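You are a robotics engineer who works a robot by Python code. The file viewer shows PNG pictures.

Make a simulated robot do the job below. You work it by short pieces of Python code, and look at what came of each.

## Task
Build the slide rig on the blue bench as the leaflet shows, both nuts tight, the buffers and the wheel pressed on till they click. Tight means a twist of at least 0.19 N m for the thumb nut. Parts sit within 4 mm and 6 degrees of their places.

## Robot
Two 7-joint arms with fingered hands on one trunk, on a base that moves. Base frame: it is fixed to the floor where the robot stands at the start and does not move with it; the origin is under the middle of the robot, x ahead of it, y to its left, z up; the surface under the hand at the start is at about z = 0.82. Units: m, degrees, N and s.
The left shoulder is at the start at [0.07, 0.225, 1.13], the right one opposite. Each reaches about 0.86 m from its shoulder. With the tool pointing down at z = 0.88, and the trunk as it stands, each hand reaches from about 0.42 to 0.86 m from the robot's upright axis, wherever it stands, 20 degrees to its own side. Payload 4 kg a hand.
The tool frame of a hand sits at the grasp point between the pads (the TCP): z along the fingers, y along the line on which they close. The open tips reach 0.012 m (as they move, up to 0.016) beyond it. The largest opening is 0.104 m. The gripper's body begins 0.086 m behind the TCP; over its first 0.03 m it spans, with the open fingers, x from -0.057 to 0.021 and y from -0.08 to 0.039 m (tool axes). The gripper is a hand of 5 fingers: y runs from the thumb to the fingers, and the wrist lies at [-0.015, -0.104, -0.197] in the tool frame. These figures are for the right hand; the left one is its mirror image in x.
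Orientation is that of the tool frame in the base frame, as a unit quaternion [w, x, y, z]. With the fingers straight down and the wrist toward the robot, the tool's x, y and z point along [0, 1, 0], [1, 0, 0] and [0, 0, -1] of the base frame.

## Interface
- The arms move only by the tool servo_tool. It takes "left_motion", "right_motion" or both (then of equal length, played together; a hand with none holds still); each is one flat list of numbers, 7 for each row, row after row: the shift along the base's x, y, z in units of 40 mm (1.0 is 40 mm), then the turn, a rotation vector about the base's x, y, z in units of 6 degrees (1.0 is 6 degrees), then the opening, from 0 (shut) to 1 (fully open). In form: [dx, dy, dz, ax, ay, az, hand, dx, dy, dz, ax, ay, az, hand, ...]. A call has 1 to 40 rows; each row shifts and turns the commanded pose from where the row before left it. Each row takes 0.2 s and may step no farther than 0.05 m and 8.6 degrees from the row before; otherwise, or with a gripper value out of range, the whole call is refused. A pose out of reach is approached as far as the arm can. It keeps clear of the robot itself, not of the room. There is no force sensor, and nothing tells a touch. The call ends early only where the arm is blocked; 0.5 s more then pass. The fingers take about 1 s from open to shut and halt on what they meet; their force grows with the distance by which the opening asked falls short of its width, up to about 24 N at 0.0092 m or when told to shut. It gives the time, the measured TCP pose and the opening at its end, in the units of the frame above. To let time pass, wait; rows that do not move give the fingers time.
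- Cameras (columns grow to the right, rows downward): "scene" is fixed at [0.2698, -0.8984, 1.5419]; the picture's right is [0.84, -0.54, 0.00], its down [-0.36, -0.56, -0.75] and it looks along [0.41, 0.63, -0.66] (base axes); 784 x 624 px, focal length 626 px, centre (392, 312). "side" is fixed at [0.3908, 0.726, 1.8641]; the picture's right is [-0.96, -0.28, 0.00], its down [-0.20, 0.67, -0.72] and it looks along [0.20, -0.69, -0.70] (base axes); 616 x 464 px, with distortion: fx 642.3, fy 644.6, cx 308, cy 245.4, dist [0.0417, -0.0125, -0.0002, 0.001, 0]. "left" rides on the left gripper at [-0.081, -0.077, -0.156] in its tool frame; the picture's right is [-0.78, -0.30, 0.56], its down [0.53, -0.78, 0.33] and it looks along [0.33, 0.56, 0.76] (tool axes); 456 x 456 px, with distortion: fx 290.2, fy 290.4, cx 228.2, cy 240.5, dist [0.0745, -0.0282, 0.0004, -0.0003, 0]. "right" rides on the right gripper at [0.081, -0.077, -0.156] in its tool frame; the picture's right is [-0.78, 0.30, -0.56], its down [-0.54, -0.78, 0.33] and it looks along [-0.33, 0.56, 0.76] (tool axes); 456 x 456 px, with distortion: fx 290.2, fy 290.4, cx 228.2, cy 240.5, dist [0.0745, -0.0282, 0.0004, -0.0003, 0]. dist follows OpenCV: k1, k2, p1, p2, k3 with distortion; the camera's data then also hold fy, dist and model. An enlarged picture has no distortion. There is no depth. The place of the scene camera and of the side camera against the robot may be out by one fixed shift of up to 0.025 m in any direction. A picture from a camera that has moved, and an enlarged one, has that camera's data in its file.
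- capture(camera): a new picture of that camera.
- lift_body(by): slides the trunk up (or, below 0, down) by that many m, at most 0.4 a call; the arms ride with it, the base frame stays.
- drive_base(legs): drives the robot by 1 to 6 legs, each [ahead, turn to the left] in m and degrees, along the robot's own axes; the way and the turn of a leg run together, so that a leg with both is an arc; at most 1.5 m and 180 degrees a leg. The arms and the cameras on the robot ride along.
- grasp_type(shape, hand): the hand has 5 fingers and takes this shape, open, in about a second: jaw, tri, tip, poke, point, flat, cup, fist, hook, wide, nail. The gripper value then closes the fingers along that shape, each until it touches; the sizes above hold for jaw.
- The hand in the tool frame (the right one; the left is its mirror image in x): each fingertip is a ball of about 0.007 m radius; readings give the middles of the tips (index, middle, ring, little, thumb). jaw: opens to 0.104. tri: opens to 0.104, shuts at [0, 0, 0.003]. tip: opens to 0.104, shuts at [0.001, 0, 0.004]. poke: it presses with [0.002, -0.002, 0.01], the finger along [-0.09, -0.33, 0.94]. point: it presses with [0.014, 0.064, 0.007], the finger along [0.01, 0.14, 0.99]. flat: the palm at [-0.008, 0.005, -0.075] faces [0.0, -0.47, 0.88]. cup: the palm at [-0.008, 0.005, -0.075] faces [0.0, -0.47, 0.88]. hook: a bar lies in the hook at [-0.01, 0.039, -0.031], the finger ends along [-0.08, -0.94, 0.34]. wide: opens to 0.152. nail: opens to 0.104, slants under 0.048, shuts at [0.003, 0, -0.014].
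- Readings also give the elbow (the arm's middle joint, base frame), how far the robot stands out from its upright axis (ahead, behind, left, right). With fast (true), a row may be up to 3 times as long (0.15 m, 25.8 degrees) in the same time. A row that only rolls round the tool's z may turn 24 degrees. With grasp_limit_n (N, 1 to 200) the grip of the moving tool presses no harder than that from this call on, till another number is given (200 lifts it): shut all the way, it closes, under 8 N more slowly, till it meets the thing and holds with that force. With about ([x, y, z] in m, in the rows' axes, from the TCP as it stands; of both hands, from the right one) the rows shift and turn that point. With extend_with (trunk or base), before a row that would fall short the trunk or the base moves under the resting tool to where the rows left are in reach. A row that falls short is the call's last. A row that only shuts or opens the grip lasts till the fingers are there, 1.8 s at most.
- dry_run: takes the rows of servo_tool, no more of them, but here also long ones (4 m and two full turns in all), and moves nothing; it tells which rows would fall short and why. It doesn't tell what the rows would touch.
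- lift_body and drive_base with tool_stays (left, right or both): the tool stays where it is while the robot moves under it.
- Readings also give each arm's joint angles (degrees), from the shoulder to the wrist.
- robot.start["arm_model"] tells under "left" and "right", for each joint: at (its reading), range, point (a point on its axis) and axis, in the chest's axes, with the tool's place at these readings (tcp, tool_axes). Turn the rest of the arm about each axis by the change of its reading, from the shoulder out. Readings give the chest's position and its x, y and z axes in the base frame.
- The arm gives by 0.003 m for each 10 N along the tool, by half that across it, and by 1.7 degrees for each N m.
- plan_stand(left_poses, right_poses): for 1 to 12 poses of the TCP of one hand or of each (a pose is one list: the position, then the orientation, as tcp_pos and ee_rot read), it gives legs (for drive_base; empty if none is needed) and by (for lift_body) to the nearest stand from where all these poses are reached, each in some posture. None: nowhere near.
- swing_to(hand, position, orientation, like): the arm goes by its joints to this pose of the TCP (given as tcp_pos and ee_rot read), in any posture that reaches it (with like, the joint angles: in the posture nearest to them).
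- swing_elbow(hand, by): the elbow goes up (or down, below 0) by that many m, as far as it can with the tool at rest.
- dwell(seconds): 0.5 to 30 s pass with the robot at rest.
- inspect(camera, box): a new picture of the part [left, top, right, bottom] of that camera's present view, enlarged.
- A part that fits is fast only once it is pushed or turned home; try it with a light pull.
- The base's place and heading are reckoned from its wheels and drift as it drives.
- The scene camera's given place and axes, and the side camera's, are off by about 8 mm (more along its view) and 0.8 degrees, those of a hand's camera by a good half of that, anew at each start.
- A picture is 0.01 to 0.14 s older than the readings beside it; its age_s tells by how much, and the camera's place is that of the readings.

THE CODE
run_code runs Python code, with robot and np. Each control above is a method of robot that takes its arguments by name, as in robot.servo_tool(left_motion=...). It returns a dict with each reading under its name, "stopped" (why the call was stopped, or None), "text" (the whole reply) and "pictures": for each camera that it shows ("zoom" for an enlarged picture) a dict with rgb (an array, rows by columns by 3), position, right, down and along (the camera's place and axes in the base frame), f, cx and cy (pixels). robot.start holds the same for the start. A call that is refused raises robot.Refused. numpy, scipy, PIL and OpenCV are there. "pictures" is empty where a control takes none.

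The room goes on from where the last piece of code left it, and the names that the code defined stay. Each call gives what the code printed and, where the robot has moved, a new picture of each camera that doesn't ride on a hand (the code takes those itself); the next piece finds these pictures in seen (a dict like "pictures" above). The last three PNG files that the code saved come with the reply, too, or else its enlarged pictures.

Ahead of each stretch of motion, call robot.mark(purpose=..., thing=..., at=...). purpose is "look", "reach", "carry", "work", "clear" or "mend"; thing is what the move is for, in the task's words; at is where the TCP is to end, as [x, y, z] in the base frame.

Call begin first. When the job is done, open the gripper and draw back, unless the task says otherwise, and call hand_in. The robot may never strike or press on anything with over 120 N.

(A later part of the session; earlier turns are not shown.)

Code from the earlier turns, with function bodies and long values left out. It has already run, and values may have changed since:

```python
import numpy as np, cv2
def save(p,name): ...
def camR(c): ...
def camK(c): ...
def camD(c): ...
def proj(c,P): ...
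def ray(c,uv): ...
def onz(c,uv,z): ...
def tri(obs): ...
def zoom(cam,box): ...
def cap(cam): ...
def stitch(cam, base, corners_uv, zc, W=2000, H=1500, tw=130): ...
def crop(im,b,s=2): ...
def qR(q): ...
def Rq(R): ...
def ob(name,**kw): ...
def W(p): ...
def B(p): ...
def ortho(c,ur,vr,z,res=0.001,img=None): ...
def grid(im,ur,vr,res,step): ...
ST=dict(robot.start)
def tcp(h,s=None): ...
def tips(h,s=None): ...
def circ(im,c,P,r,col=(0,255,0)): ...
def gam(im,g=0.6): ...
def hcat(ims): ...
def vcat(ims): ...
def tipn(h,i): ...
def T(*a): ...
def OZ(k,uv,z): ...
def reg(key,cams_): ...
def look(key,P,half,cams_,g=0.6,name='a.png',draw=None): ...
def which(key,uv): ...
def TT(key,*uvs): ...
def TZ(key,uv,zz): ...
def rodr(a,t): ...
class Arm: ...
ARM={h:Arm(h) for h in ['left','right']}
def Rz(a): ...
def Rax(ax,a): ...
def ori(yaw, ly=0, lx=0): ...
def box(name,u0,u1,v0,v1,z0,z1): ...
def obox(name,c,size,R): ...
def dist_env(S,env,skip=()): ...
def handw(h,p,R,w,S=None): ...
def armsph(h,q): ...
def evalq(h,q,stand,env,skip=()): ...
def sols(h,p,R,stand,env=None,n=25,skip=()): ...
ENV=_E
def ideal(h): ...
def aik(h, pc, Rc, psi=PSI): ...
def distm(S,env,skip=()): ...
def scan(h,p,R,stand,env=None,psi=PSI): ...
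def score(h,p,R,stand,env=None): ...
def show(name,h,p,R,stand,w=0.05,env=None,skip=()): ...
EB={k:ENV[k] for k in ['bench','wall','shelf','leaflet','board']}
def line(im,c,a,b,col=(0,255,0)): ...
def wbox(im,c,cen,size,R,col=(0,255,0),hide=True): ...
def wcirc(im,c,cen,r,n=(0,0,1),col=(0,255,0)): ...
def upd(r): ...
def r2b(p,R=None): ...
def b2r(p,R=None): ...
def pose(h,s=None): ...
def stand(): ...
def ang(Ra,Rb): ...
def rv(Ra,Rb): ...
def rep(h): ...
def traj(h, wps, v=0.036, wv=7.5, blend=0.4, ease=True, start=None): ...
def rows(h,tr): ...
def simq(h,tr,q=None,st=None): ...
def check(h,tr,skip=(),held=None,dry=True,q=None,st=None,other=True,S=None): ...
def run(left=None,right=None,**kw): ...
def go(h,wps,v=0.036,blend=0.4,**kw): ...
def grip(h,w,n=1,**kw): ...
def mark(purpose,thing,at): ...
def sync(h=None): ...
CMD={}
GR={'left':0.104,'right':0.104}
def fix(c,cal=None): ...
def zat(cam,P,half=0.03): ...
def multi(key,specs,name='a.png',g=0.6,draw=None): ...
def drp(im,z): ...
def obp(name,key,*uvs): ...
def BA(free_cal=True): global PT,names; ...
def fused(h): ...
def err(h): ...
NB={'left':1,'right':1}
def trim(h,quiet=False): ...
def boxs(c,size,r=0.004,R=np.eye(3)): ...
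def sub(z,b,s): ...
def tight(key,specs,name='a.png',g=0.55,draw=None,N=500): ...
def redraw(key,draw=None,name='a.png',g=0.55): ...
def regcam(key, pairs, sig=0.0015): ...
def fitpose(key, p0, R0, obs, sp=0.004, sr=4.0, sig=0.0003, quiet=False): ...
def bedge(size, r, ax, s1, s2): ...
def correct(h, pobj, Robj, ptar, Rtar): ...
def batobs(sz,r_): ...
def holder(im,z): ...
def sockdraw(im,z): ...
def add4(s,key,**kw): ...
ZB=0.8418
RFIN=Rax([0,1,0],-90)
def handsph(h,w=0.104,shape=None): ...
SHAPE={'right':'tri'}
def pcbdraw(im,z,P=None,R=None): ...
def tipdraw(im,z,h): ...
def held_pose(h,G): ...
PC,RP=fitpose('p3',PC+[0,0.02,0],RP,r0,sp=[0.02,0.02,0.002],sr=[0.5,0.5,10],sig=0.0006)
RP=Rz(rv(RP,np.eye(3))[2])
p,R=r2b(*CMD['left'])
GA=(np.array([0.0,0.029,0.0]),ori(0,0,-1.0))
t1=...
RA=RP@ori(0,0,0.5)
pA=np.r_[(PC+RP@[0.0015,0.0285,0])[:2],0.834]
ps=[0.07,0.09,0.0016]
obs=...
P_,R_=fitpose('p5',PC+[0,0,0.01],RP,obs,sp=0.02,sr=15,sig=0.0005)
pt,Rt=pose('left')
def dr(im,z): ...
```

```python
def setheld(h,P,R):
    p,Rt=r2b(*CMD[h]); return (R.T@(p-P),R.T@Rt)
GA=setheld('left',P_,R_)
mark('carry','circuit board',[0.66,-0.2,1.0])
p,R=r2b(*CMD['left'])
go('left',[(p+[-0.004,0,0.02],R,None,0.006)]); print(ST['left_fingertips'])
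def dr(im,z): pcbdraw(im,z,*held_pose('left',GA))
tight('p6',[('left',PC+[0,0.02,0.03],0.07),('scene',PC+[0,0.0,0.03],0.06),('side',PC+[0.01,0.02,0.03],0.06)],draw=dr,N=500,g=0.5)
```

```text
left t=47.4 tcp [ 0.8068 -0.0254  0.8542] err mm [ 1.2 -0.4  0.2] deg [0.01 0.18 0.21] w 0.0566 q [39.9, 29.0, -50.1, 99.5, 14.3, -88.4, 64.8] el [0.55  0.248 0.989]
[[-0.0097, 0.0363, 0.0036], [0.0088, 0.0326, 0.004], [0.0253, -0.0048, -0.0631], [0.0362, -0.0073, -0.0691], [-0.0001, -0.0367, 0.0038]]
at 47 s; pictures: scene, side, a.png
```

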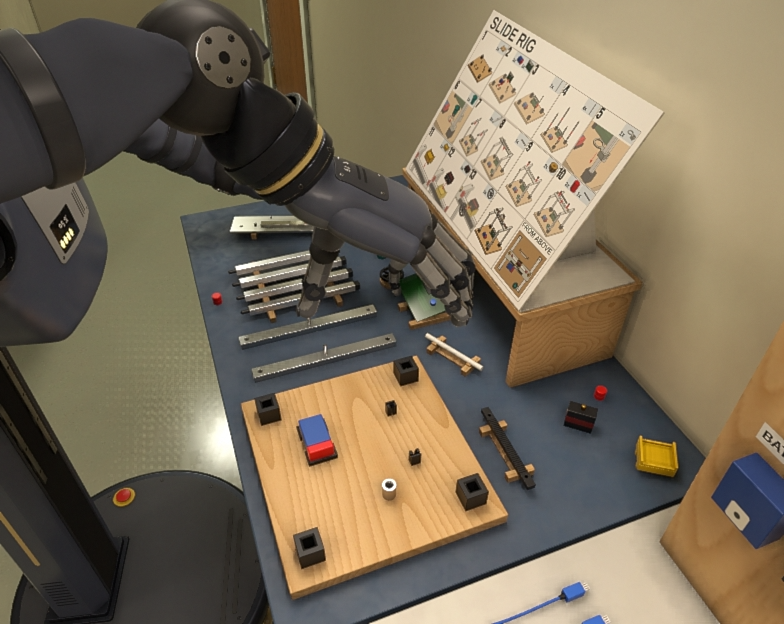

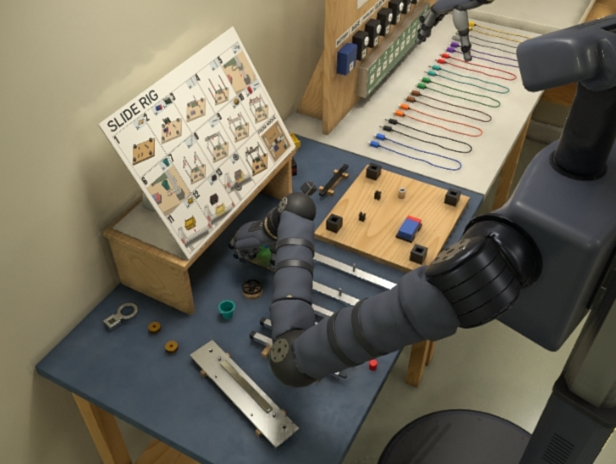

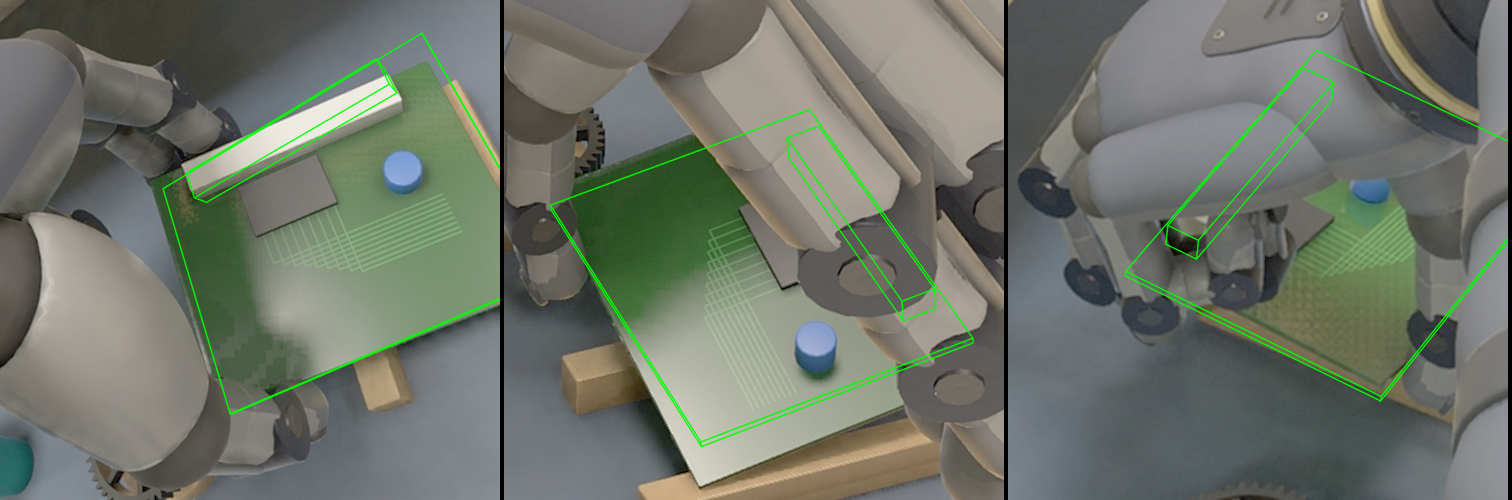

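```python
grip('left',0.044,grasp_limit_n=7); print(ST['left_fingertips'])
tight('p7',[('left',PC+[0,0.01,0.03],0.075),('scene',PC+[0,0.0,0.03],0.065),('side',PC+[0.01,0.02,0.03],0.06)],N=550,g=0.5)
```

```text
left t=48.1 tcp [ 0.8067 -0.0254  0.8541] err mm [ 1.1 -0.4  0.1] deg [0.01 0.18 0.21] w 0.0550 q [39.8, 29.0, -50.1, 99.5, 14.3, -88.3, 64.8] el [0.55  0.248 0.989]
[[-0.0097, 0.0363, 0.0036], [0.0093, 0.0309, 0.0031], [0.0251, -0.0032, -0.0649], [0.0366, -0.0059, -0.0692], [-0.0003, -0.0357, 0.0026]]
at 48 s; pictures: scene, side, a.png
```

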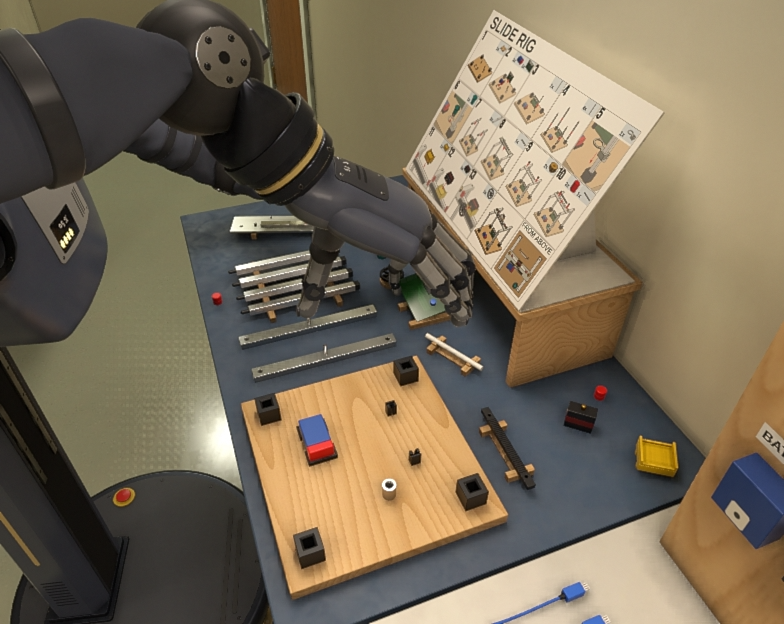

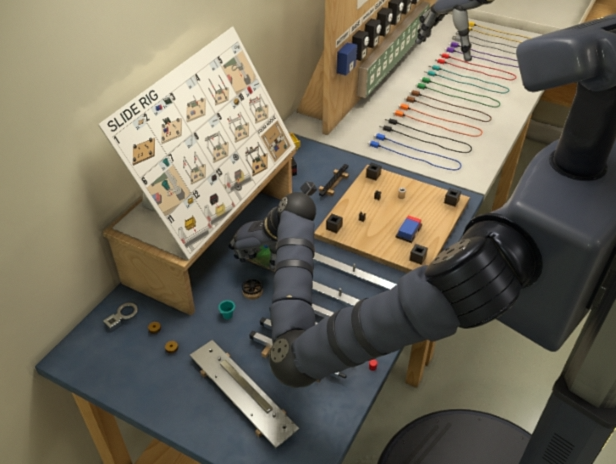

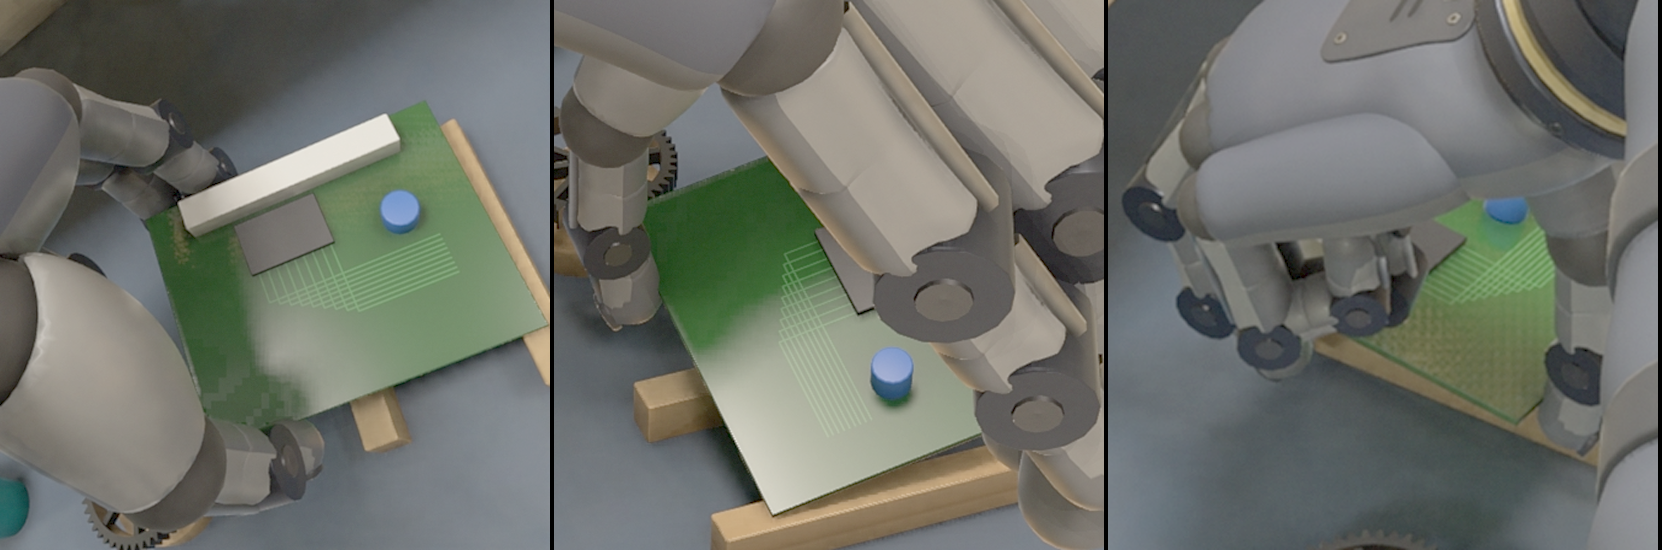

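```python
obs=[('p',[0.035,-0.045,0.0008],(425,101)),('p',[0.035,0.045,0.0008],(146,222)),('p',[-0.035,0.045,0.0008],(1519,417)),('p',[-0.035,-0.045,0.0008],(775,511),(548,322)),
 bedge(ps,0,1,-1,1)+((345,402),(660,315)),bedge(ps,0,0,1,1)+((195,380),(650,200),(765,158),(1360,335)),bedge(ps,0,0,-1,1)+((975,432),)]
P_,R_=fitpose('p7',PC+[0,0,0.02],RP,obs,sp=0.02,sr=25,sig=0.0005)
pt,Rt=pose('left')
for nm,x in [('near mid',[-0.035,0.028,0]),('far mid',[0.035,0.028,0]),('nl',[-0.035,0.045,0]),('fl',[0.035,0.045,0]),('nr',[-0.035,-0.045,0]),('fr',[0.035,-0.045,0])]: print(nm,P_+R_@x,'tool',Rt.T@(P_+R_@x-pt))
GA=setheld('left',P_,R_)
p,R=r2b(*CMD['left'])
go('left',[(p+[-0.008,0,0.018],R,None,0.006)]); print(ST['left_fingertips'])
tight('p6',[('left',PC+[0,0.01,0.04],0.075),('scene',PC+[-0.01,0.0,0.04],0.065),('side',PC+[0.0,0.02,0.04],0.06)],draw=dr,N=450,g=0.5)
```

```text
fit p [ 0.8105 -0.0543  0.8551] d mm [ 0.1 -0.9  0.4] d deg [17.28 -8.2  -2.37] sd [0.2 0.2 0.3] [0.5 0.6 0.3] 
  res mm [ 0.1  0.4  0.1 -0.1 -0.2 -0.2 -0.2 -0.5  0.3  0.4 -0.1  0.1  0.4 -1.   0.  -0.9  2.5 -0.6  0.2 -0.3 -0.3  0.3]
near mid [ 0.7742 -0.0282  0.8576] tool [ 0.     -0.0326 -0.0037]
far mid [ 0.8433 -0.027   0.8687] tool [-0.0047  0.0364 -0.0144]
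nl [ 0.7732 -0.0119  0.8625] tool [ 0.0163 -0.0322 -0.0085]
fl [ 0.8423 -0.0107  0.8736] tool [ 0.0115  0.0368 -0.0192]
nr [ 0.7788 -0.098   0.8366] tool [-0.0699 -0.0341  0.0172]
fr [ 0.8479 -0.0968  0.8477] tool [-0.0747  0.0349  0.0065]
left t=49.5 tcp [ 0.7987 -0.0255  0.8707] err mm [ 1.2 -0.6 -1.3] deg [0.01 0.18 0.21] w 0.0489 q [40.4, 29.3, -49.3, 102.7, 15.0, -91.7, 64.8] el [0.552 0.247 0.993]
[[-0.0087, 0.0327, 0.0038], [0.0088, 0.0282, 0.0034], [0.0251, -0.0032, -0.0649], [0.0366, -0.0059, -0.0692], [-0.0004, -0.0309, 0.0021]]
at 50 s; pictures: scene, side, a.png
```

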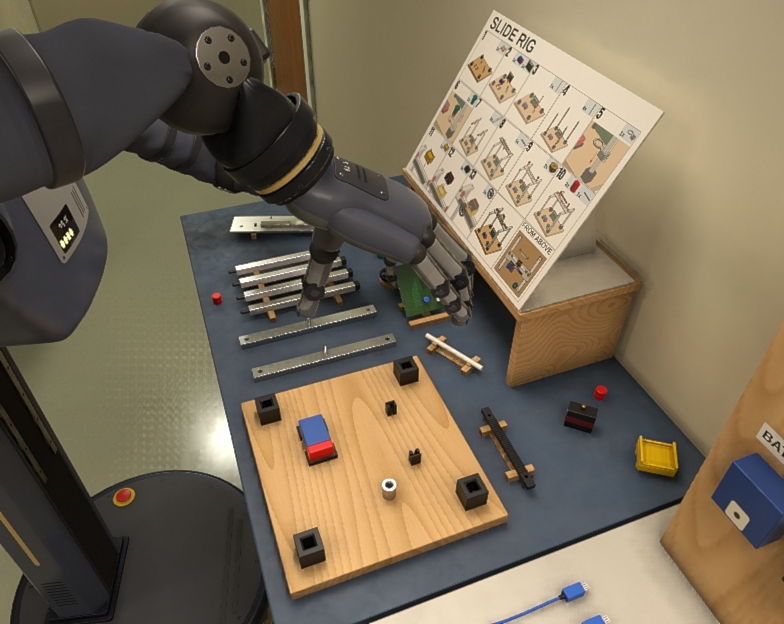

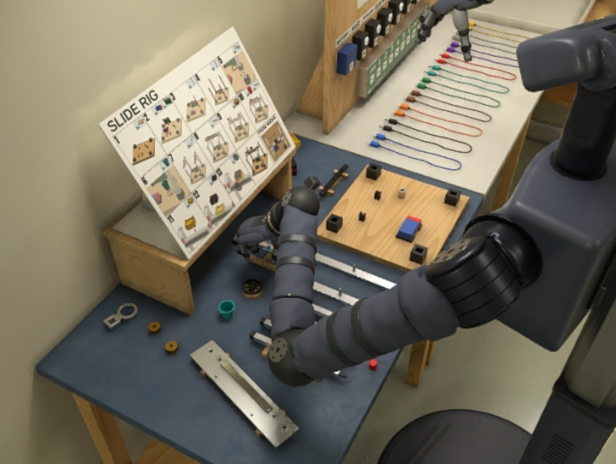

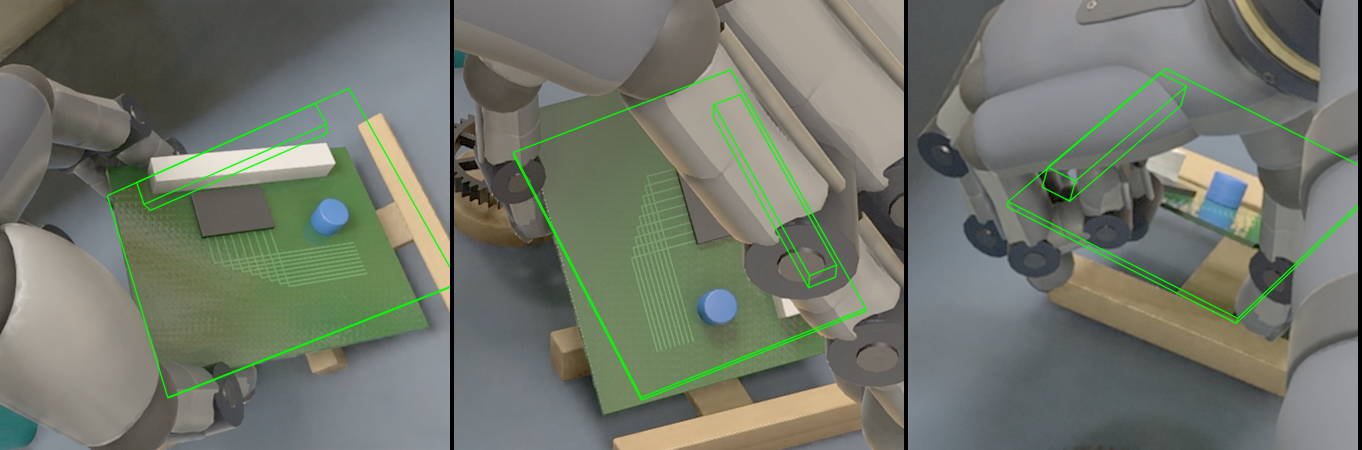

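```python
redraw('p6',None,'b.png',g=0.5)
obs=[('p',[0.035,-0.045,0.0008],(346,147)),('p',[0.035,0.045,0.0008],(104,164)),('p',[-0.035,-0.045,0.0008],(428,326),(604,408)),
 bedge(ps,0,1,-1,1)+((260,360),(548,245)),bedge(ps,0,0,1,1)+((150,320),(545,104),(610,91)),bedge(ps,0,0,-1,1)+((825,358),)]
P_,R_=fitpose('p6',PC+[0,0,0.03],Rax([1,0,0],40),obs,sp=0.02,sr=25,sig=0.0005)
pt,Rt=pose('left')
for nm,x in [('near mid',[-0.035,0.028,0]),('far mid',[0.035,0.028,0]),('nl',[-0.035,0.045,0]),('fl',[0.035,0.045,0]),('nr',[-0.035,-0.045,0]),('fr',[0.035,-0.045,0])]: print(nm,P_+R_@x,'tool',Rt.T@(P_+R_@x-pt))
print(rv(R_,np.eye(3)))
GA=setheld('left',P_,R_)
tight('p8',[('left',PC+[0,0.01,0.04],0.085),('scene',PC+[-0.01,0.0,0.03],0.065),('side',PC+[0.0,0.0,0.04],0.06)],draw=dr,N=550,g=0.5)
```

```text
fit p [ 0.7992 -0.0538  0.8722] d mm [-11.3  -0.3   7.5] d deg [ 9.4  -3.19 -0.24] sd [0.4 0.5 0.6] [0.7 0.6 0.5] 
  res mm [-0.3  0.  -0.2  0.7  0.2  0.8  0.5 -1.1 -0.1  2.5 -1.1 -0.  -1.   2.4 -2.8  0.9 -0.4 -1.3]
near mid [ 0.7632 -0.0353  0.8915] tool [-0.0066 -0.0361 -0.021 ]
far mid [ 0.8331 -0.0359  0.8954] tool [-0.0133  0.0335 -0.0245]
nl [ 0.7626 -0.0242  0.9044] tool [ 0.0045 -0.0357 -0.0339]
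fl [ 0.8325 -0.0248  0.9083] tool [-0.0022  0.0339 -0.0374]
nr [ 0.7658 -0.0828  0.8362] tool [-0.0542 -0.0379  0.0343]
fr [ 0.8357 -0.0834  0.84  ] tool [-0.0608  0.0317  0.0308]
[49.3873 -3.1762  0.8879]
at 50 s; pictures: b.png, a.png
```

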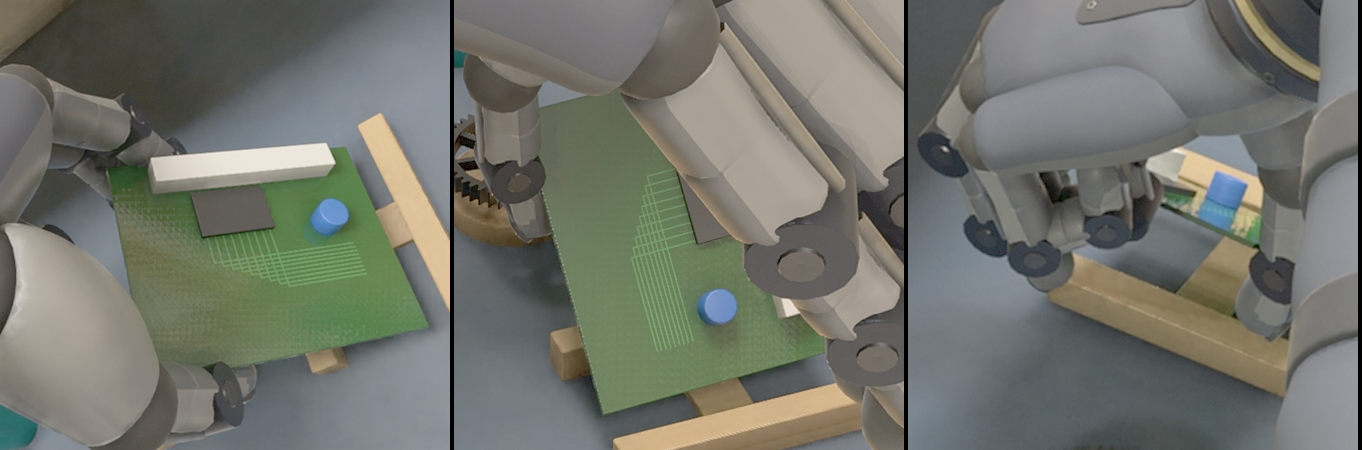

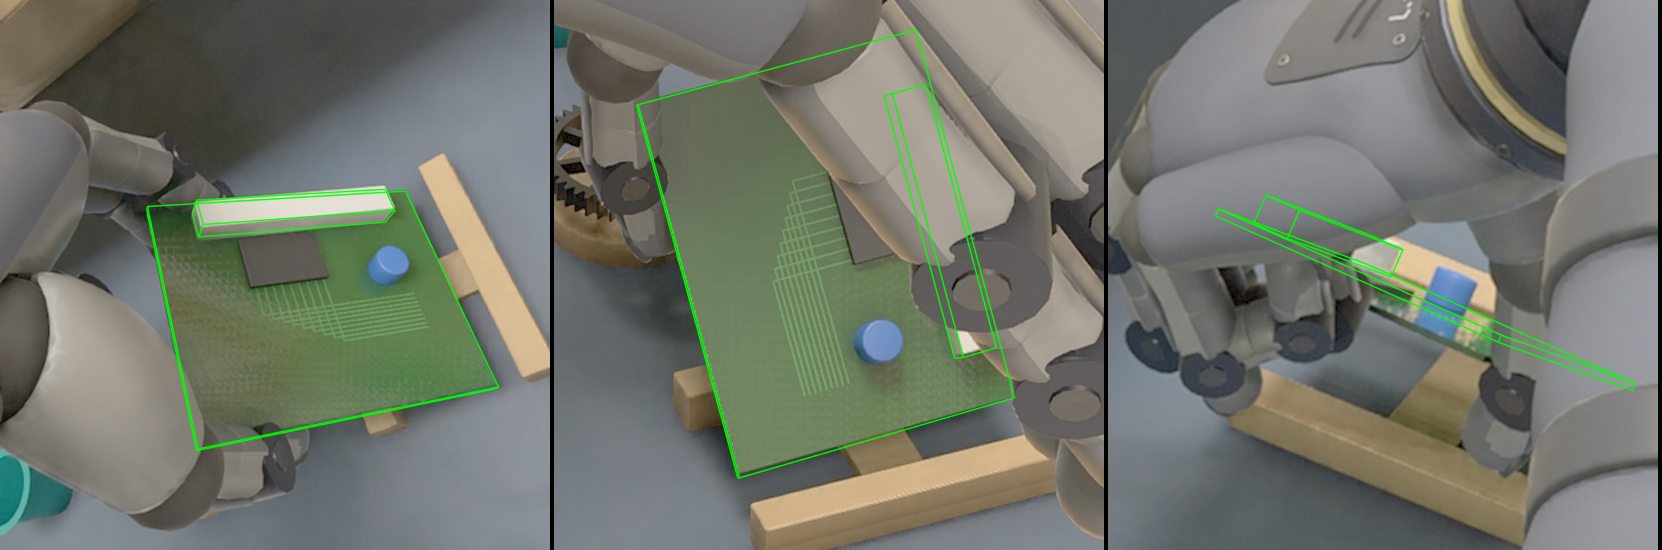

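```python
grip('left',0.025,n=2,grasp_limit_n=7); print(ST['left_fingertips'])
tight('p8',[('left',PC+[0,0.01,0.04],0.085),('scene',PC+[-0.01,0.0,0.03],0.065),('side',PC+[0.0,0.0,0.04],0.06)],draw=dr,N=550,g=0.5)
```

```text
left t=50.1 tcp [ 0.7989 -0.0258  0.8707] err mm [ 1.3 -0.8 -1.3] deg [0.01 0.18 0.21] w 0.0489 q [40.4, 29.3, -49.3, 102.7, 15.0, -91.7, 64.8] el [0.554 0.248 0.993]
[[-0.0087, 0.0327, 0.0038], [0.0088, 0.0282, 0.0034], [0.0251, -0.0032, -0.0649], [0.0366, -0.0059, -0.0692], [-0.0004, -0.0309, 0.0021]]
at 50 s; pictures: scene, side, a.png
```

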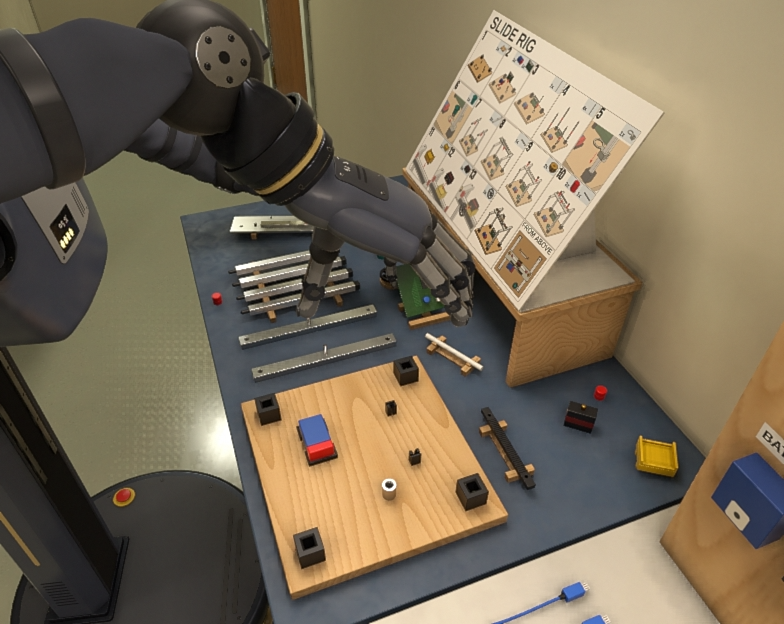

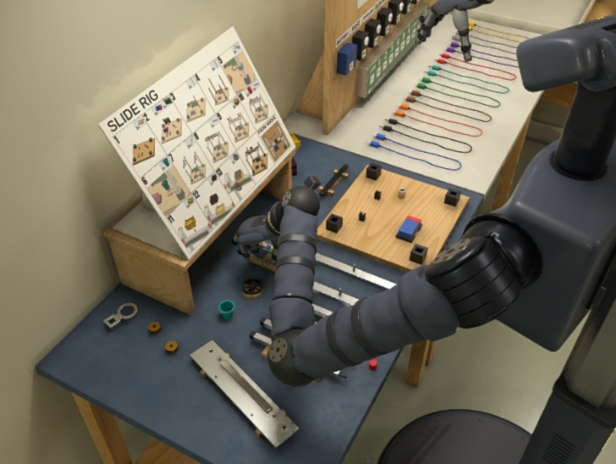

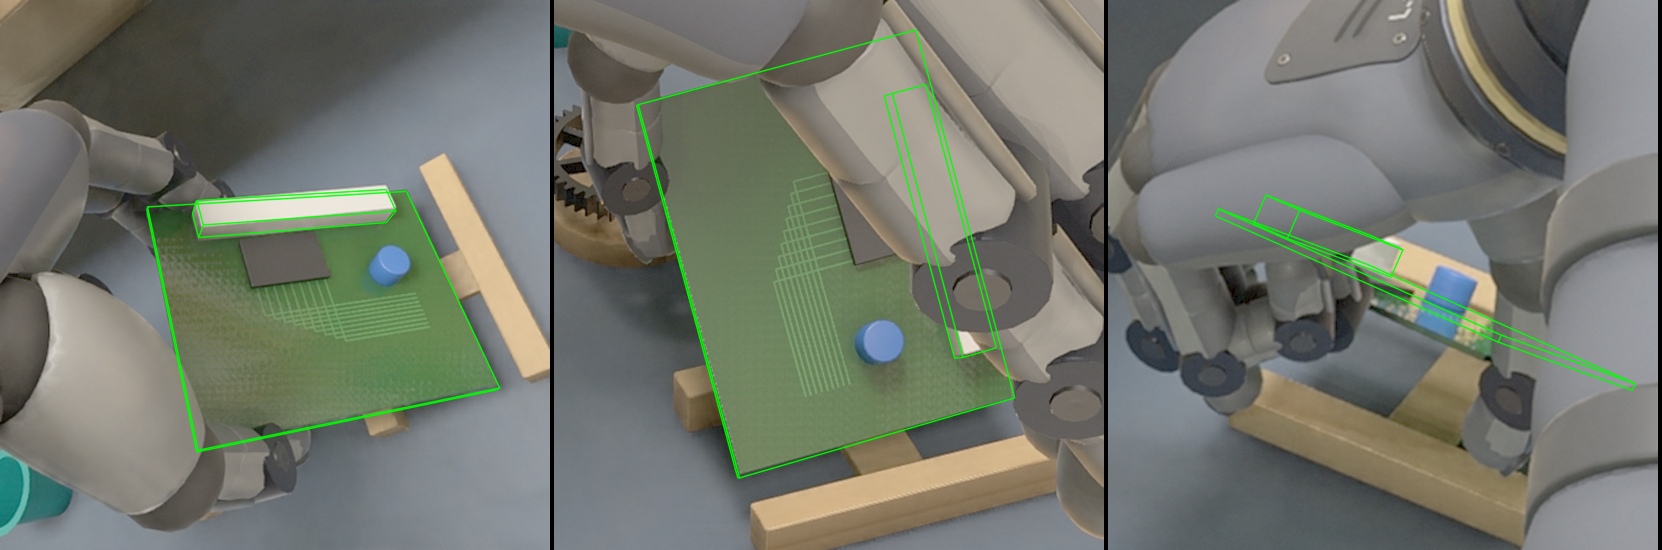

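```python
GR['left']=0.025
hA=handw('left',*GA,0.052)
def pair(a,b):
    D=np.linalg.norm(a[:,None,:3]-b[None,:,:3],axis=2)-a[:,None,3]-b[None,:,3]; i=np.unravel_index(D.argmin(),D.shape); return round(D.min()*1000),int(i[0]),int(i[1])
for w_ in [-0.012,-0.018]:
  for ly in [0,-10,-20]: print(w_,ly,pair(hA,handw('right',np.array([0.0305,w_,0.0034]),RFIN.T@ori(0,ly),0.03)))
GB=(np.array([0.0305,-0.016,0.0034]),RFIN.T@ori(0,-10))
res=[]; st=stand()
for u in [0.6,0.68]:
  for v in [-0.22,-0.14,-0.06]:
    for z_ in [0.98,1.04]:
      for yaw in [0,-30,-60,-90]:
        for lx in [30,45,60,75]:
          for ly in [-20,0]:
            Ra=ori(yaw,0,lx)@Rax([0,1,0],-ly); P=np.array([u,v,z_]); Rp=Ra@GA[1].T
            a=(P+Rp@GA[0],Ra); b=(P+Rp@GB[0],Rp@GB[1])
            da=dist_env(handw('left',*a,0.09),ENV)[0]; db=dist_env(handw('right',*b,0.03),ENV)[0]
            if min(da,db)<0.03: continue
            res.append((round(float(min(score('left',*a,st,EB),score('right',*b,st,EB))),2),u,v,z_,yaw,lx,ly))
res.sort(reverse=True); print(res[:25])
```

```text
-0.012 0 (2, 8, 8)
-0.012 -10 (1, 8, 8)
-0.012 -20 (1, 8, 8)
-0.018 0 (8, 8, 8)
-0.018 -10 (7, 8, 8)
-0.018 -20 (7, 8, 8)
[(1.7, 0.68, -0.22, 0.98, -30, 75, 0), (1.56, 0.68, -0.22, 0.98, -60, 60, 0), (1.52, 0.68, -0.22, 0.98, -60, 75, -20), (1.48, 0.68, -0.06, 1.04, -90, 75, 0), (1.47, 0.68, -0.06, 0.98, -90, 75, 0), (1.44, 0.68, -0.06, 0.98, -60, 75, 0), (1.42, 0.68, -0.14, 0.98, -60, 75, -20), (1.42, 0.68, -0.22, 1.04, -30, 75, -20), (1.4, 0.68, -0.22, 0.98, -30, 75, -20), (1.38, 0.68, -0.22, 0.98, -60, 45, 0), (1.38, 0.68, -0.22, 0.98, -60, 30, 0), (1.38, 0.68, -0.22, 0.98, -90, 30, -20), (1.36, 0.68, -0.22, 0.98, -30, 60, -20), (1.35, 0.68, -0.22, 1.04, -60, 75, -20), (1.34, 0.68, -0.14, 0.98, -30, 75, 0), (1.34, 0.68,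 -0.14, 0.98, -60, 60, 0), (1.34, 0.68, -0.22, 1.04, -30, 75, 0), (1.31, 0.68, -0.22, 0.98, -30, 60, 0), (1.31, 0.68, -0.22, 0.98, -30, 45, -20), (1.31, 0.68, -0.22, 0.98, -60, 60, -20), (1.28, 0.68, -0.22, 1.04, -60, 60, 0), (1.26, 0.68, -0.06, 1.04, -60, 75, 0), (1.26, 0.68, -0.14, 0.98, -30, 75, -20), (1.25, 0.68, -0.06, 0.98, -60, 60, 0), (1.24, 0.68, -0.06, 0.98, -60, 75, -20)]
at 50 s; pictures: none, as the robot has not moved
```

```python
GB=(np.array([0.0305,-0.02,0.0034]),RFIN.T@ori(0,-6))
for k in ['pcb','conn']: ENV.pop(k,None)
heldA=boxs(GA[1].T@(-GA[0]),[0.07,0.09,0.002],0.001,GA[1].T)
p,R=r2b(*CMD['left'])
Ra=ori(-35,0,65); P=np.array([0.68,-0.2,0.995]); Rp=Ra@GA[1].T; pa=P+Rp@GA[0]
t3=traj('left',[(p+[-0.025,0,0.025],ori(3,0,10),None,0.012),(p+[-0.075,-0.04,0.085],ori(-5,0,35),None,0.022),(pa,Ra,None,0.022)],wv=5); Q=check('left',t3,held=heldA)
pB,RBB=P+Rp@GB[0],Rp@GB[1]; Pf=np.array([0.6657,-0.3155,ZB+0.035])
show('B','right',pB,RBB,st); show('Bfin','right',Pf+RFIN@GB[0],RFIN@GB[1],st); print(pB,RBB.round(2))
```

```text
left 20 rows; ik True hand (16, 0, 'shelf', 0) arm (88, 10, 'deck') held (7, 0, 'stickR') other (287, 19) lim (15, 10) body (97, 13) qend [ 36.  34. -78. 120. -60. -59.  94.]
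  dry: every row is in reach
B          r hand 109 shelf[12] | 
      b0 psi 14..130 best 80 q [  79   42  -77  102  -91   62 -140] lim 32 body 167 env 253 leaflet el [ 0.41 -0.55  1.16]
      b1 psi 14..135 best 70 q [ 70  39 -64 102  83 -70  39] lim 42 body 162 env 234 sockNR el [ 0.41 -0.54  1.13]
Bfin       r hand 40 slotR[17] | 
      b0 psi 25..125 best 70 q [  46   51  -57  117 -136   68 -133] lim 27 body 181 env 178 sockNR el [ 0.32 -0.56  1.06]
      b1 psi -10..125 best 35 q [ 23  28 -21 117  32 -87  22] lim 27 body 128 env 117 sockNR el [ 0.31 -0.46  0.95]
[ 0.6882 -0.2282  1.0169] [[-0.15  0.95 -0.27]
 [ 0.89  0.25  0.39]
 [ 0.44 -0.18 -0.88]]
at 50 s; pictures: scene, side
```

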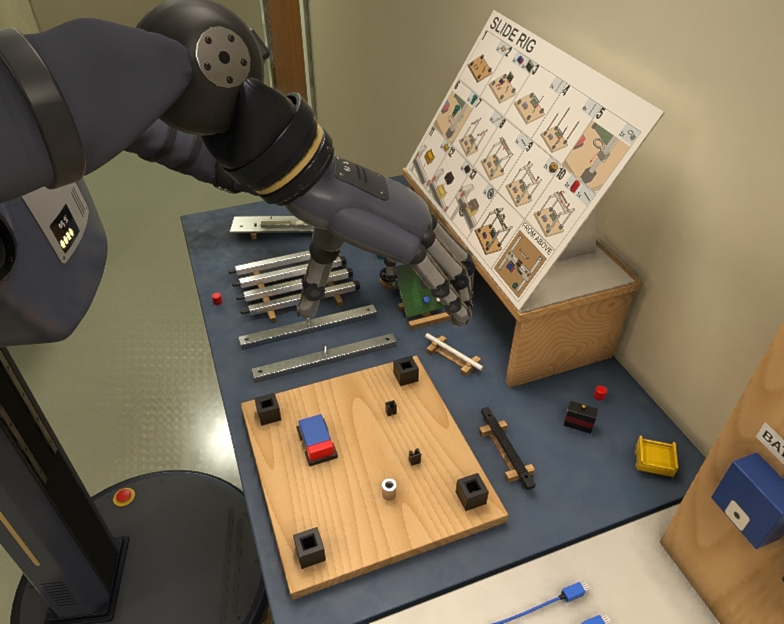

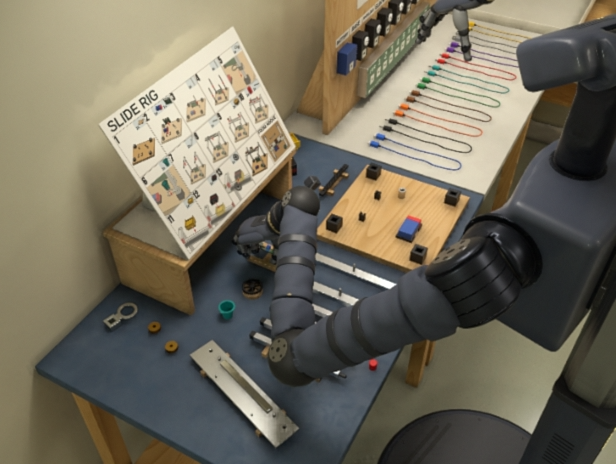

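```python
mark('carry','circuit board',pa)
run(left=t3); trim('left'); print(ST['left_fingertips'])
tight('p9',[('left',P,0.075),('scene',P,0.065),('side',P,0.075),('right',P,0.07)],draw=dr,N=480,g=0.55)
```

```text
left t=54.5 tcp [ 0.697  -0.1765  0.995 ] err mm [ 0.   0.2 -0.6] deg [-0.14 -0.01 -0.12] w 0.0492 q [36.9, 33.8, -79.0, 119.5, -60.2, -59.0, 94.2] el [0.533 0.272 0.984]
left reading-cmd [ 0.3 -0.6 -0.4] [-0.14 -0.01 -0.12]
[[-0.0087, 0.0327, 0.0038], [0.0088, 0.0282, 0.0034], [0.0251, -0.0032, -0.0649], [0.0366, -0.0059, -0.0692], [0.0008, -0.032, 0.0029]]
at 54 s; pictures: scene, side, a.png
```

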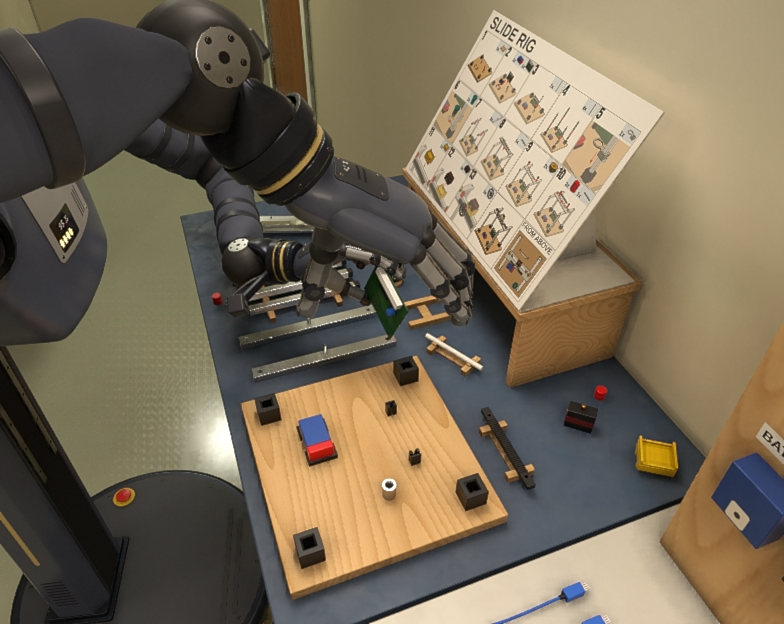

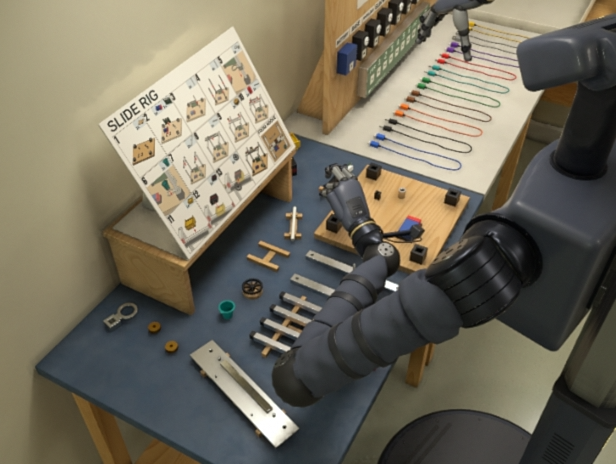

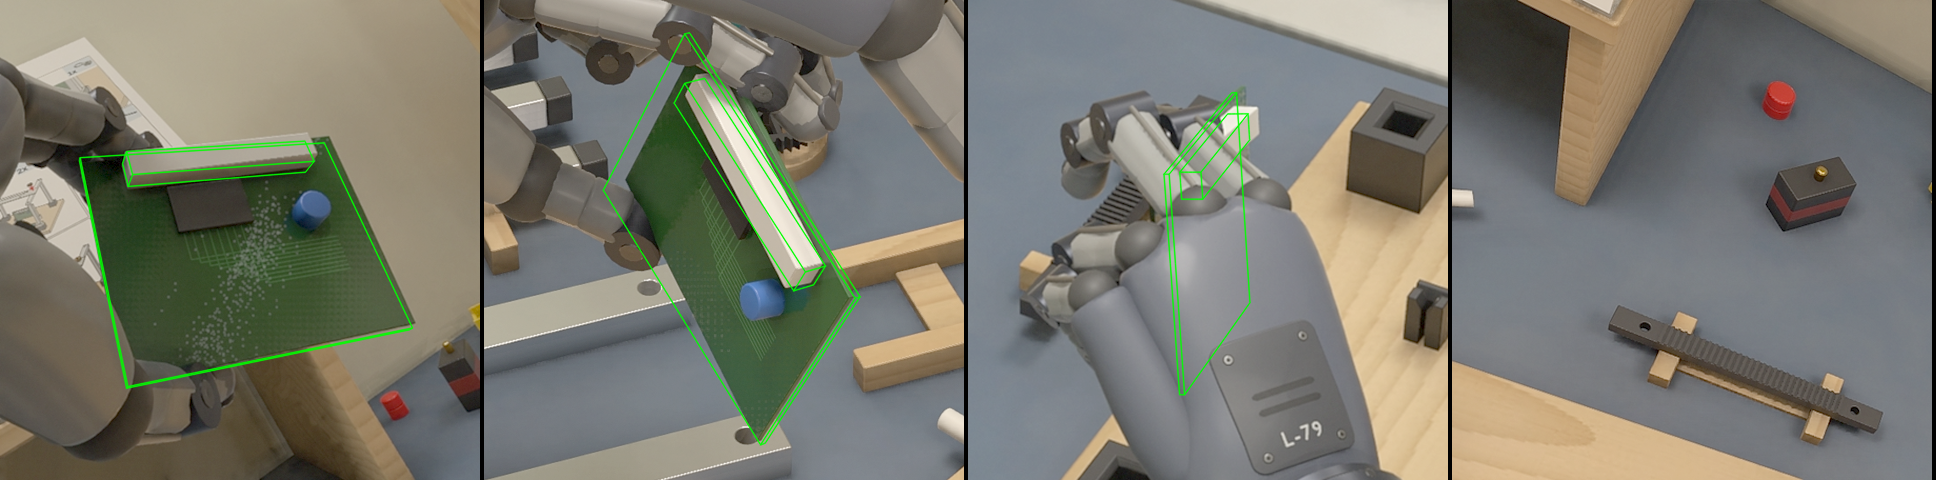

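```python
obs=[('p',[0.035,-0.045,0.0008],(327,137),(853,294),(1244,88)),('p',[-0.035,-0.045,0.0008],(412,324),(760,441)),('p',[-0.035,0.045,0.0008],(626,182)),('p',[0.035,0.045,0.0008],(79,157))]
P_,R_=fitpose('p9',P,Rp,obs,sp=0.01,sr=10,sig=0.0005); GA=setheld('left',P_,R_)
pB,RBB=P_+R_@GB[0],R_@GB[1]
pre=pB-0.05*RBB[:,2]+[0,-0.01,0]
s=scan('right',pre,RBB,stand()); i=np.argmin(abs(s['psi']-70)); like=np.degrees(s['q'][i,1]); print(like)
mark('reach','circuit board',pB)
upd(robot.grasp_type(shape='tri',hand='right')); print(ST['right_fingertips'])
def swing(h,p,R,like):
    pr,Rr=b2r(p,R); r=upd(robot.swing_to(hand=h,position=[float(x) for x in pr],orientation=Rq(Rr),like=[float(x) for x in like])); CMD[h]=(pr,Rr); NB[h]=4; rep(h); return r
def checkswing(h,like,w=0.104,held=None):
    st=stand(); c=np.array([st[0],st[1],st[3]]); Rs=Rz(st[2]); q0=np.radians(ST[h+'_joint angles']); tr=[]
    for a in np.linspace(0,1,20):
        t,R,_,_=ARM[h].fk(q0*(1-a)+np.radians(like)*a); tr.append((c+Rs@t,Rs@R,w))
    print(np.array([t[0] for t in tr[::3]]).round(2).tolist()); check(h,tr,dry=False,held=held)
checkswing('right',like)
```

```text
fit p [ 0.6826 -0.2006  0.9962] d mm [ 2.6 -0.6  1.2] d deg [-0.31 -0.04 -4.52] sd [0.3 0.3 0.2] [0.2 0.5 0.3] 
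  res mm [ 0.3  0.5  0.1  1.  -0.7 -0.3  0.1  0.3 -0.3  0.2  0.5 -0.2  0.2  0.1  0.2 -0.5 -0.2 -0.4 -0.  -0.6 -0.2]
[ 75.1638  41.5086 -62.5229  99.3617  86.2129 -73.8683  40.5778]
[[0.0088, 0.058, 0.0037], [-0.0092, 0.0591, 0.0041], [-0.0251, -0.0066, -0.0519], [-0.0359, -0.0085, -0.0545], [0.0003, -0.0581, 0.0026]]
[[0.59, -0.45, 1.22], [0.56, -0.52, 1.21], [0.56, -0.55, 1.16], [0.59, -0.53, 1.11], [0.63, -0.47, 1.08], [0.67, -0.39, 1.06], [0.7, -0.29, 1.06]]
right 20 rows; ik True hand (101, 19, 'shelf', 17) arm (190, 19, 'sockNR') held None other (62, 19) lim (21, 0) body (170, 19) qend [ 62.  33. -42.  99.  75. -88.  38.]
at 55 s; pictures: scene, side
```

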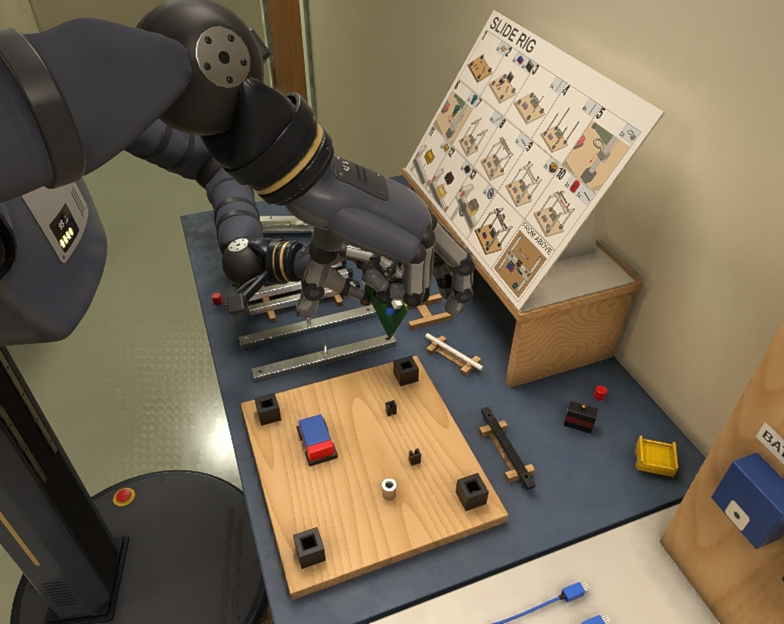

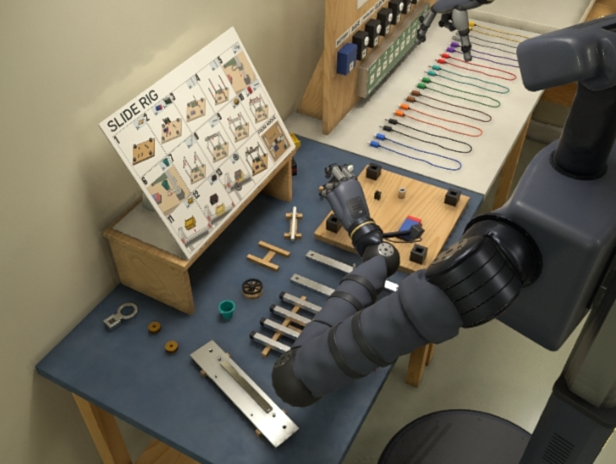

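```python
SHAPE.clear()
swing('right',pre,RBB,like); trim('right')
t4=traj('right',[(pB-0.035*RBB[:,2],RBB,0.04,0.01),(pB-0.018*RBB[:,2],RBB,0.032,0.01)]); check('right',t4,dry=False)
run(right=t4); trim('right'); print(ST['right_fingertips'])
def dr(im,z): pcbdraw(im,z,*held_pose('left',GA)); tipdraw(im,z,'right')
tight('p9',[('left',pB,0.06),('scene',pB,0.06),('side',pB,0.06),('right',pB,0.06)],draw=dr,N=480,g=0.55)
```

```text
right t=58.7 tcp [ 0.7004 -0.2589  1.0612] err mm [-0.4  0.4 -1.1] deg [-0.27  0.04 -0.01] w 0.1023 q [74.0, 40.9, -60.9, 99.4, 85.2, -75.1, 40.7] el [ 0.413 -0.546  1.147]
right reading-cmd [-0.2  0.6 -0.4] [-0.27  0.05 -0.01]
right 7 rows; ik True hand (102, 0, 'shelf', 17) arm (242, 5, 'sockNR') held None other (20, 6) lim (40, 0) body (187, 4) qend [ 71.  40. -63. 103.  81. -72.  44.]
right t=60.6 tcp [ 0.6923 -0.2371  1.0345] err mm [-0.7 -0.6  0.4] deg [-0.14  0.11 -0.18] w 0.0342 q [71.0, 40.0, -62.5, 102.6, 81.2, -72.4, 44.2] el [ 0.414 -0.537  1.132]
right reading-cmd [-0.3 -0.3  0. ] [-0.14  0.11 -0.18]
[[0.0096, 0.0218, 0.0038], [-0.0089, 0.0224, 0.0029], [-0.0245, -0.0075, -0.0554], [-0.0363, -0.0075, -0.062], [0.0, -0.0233, 0.0021]]
at 61 s; pictures: scene, side, a.png
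```

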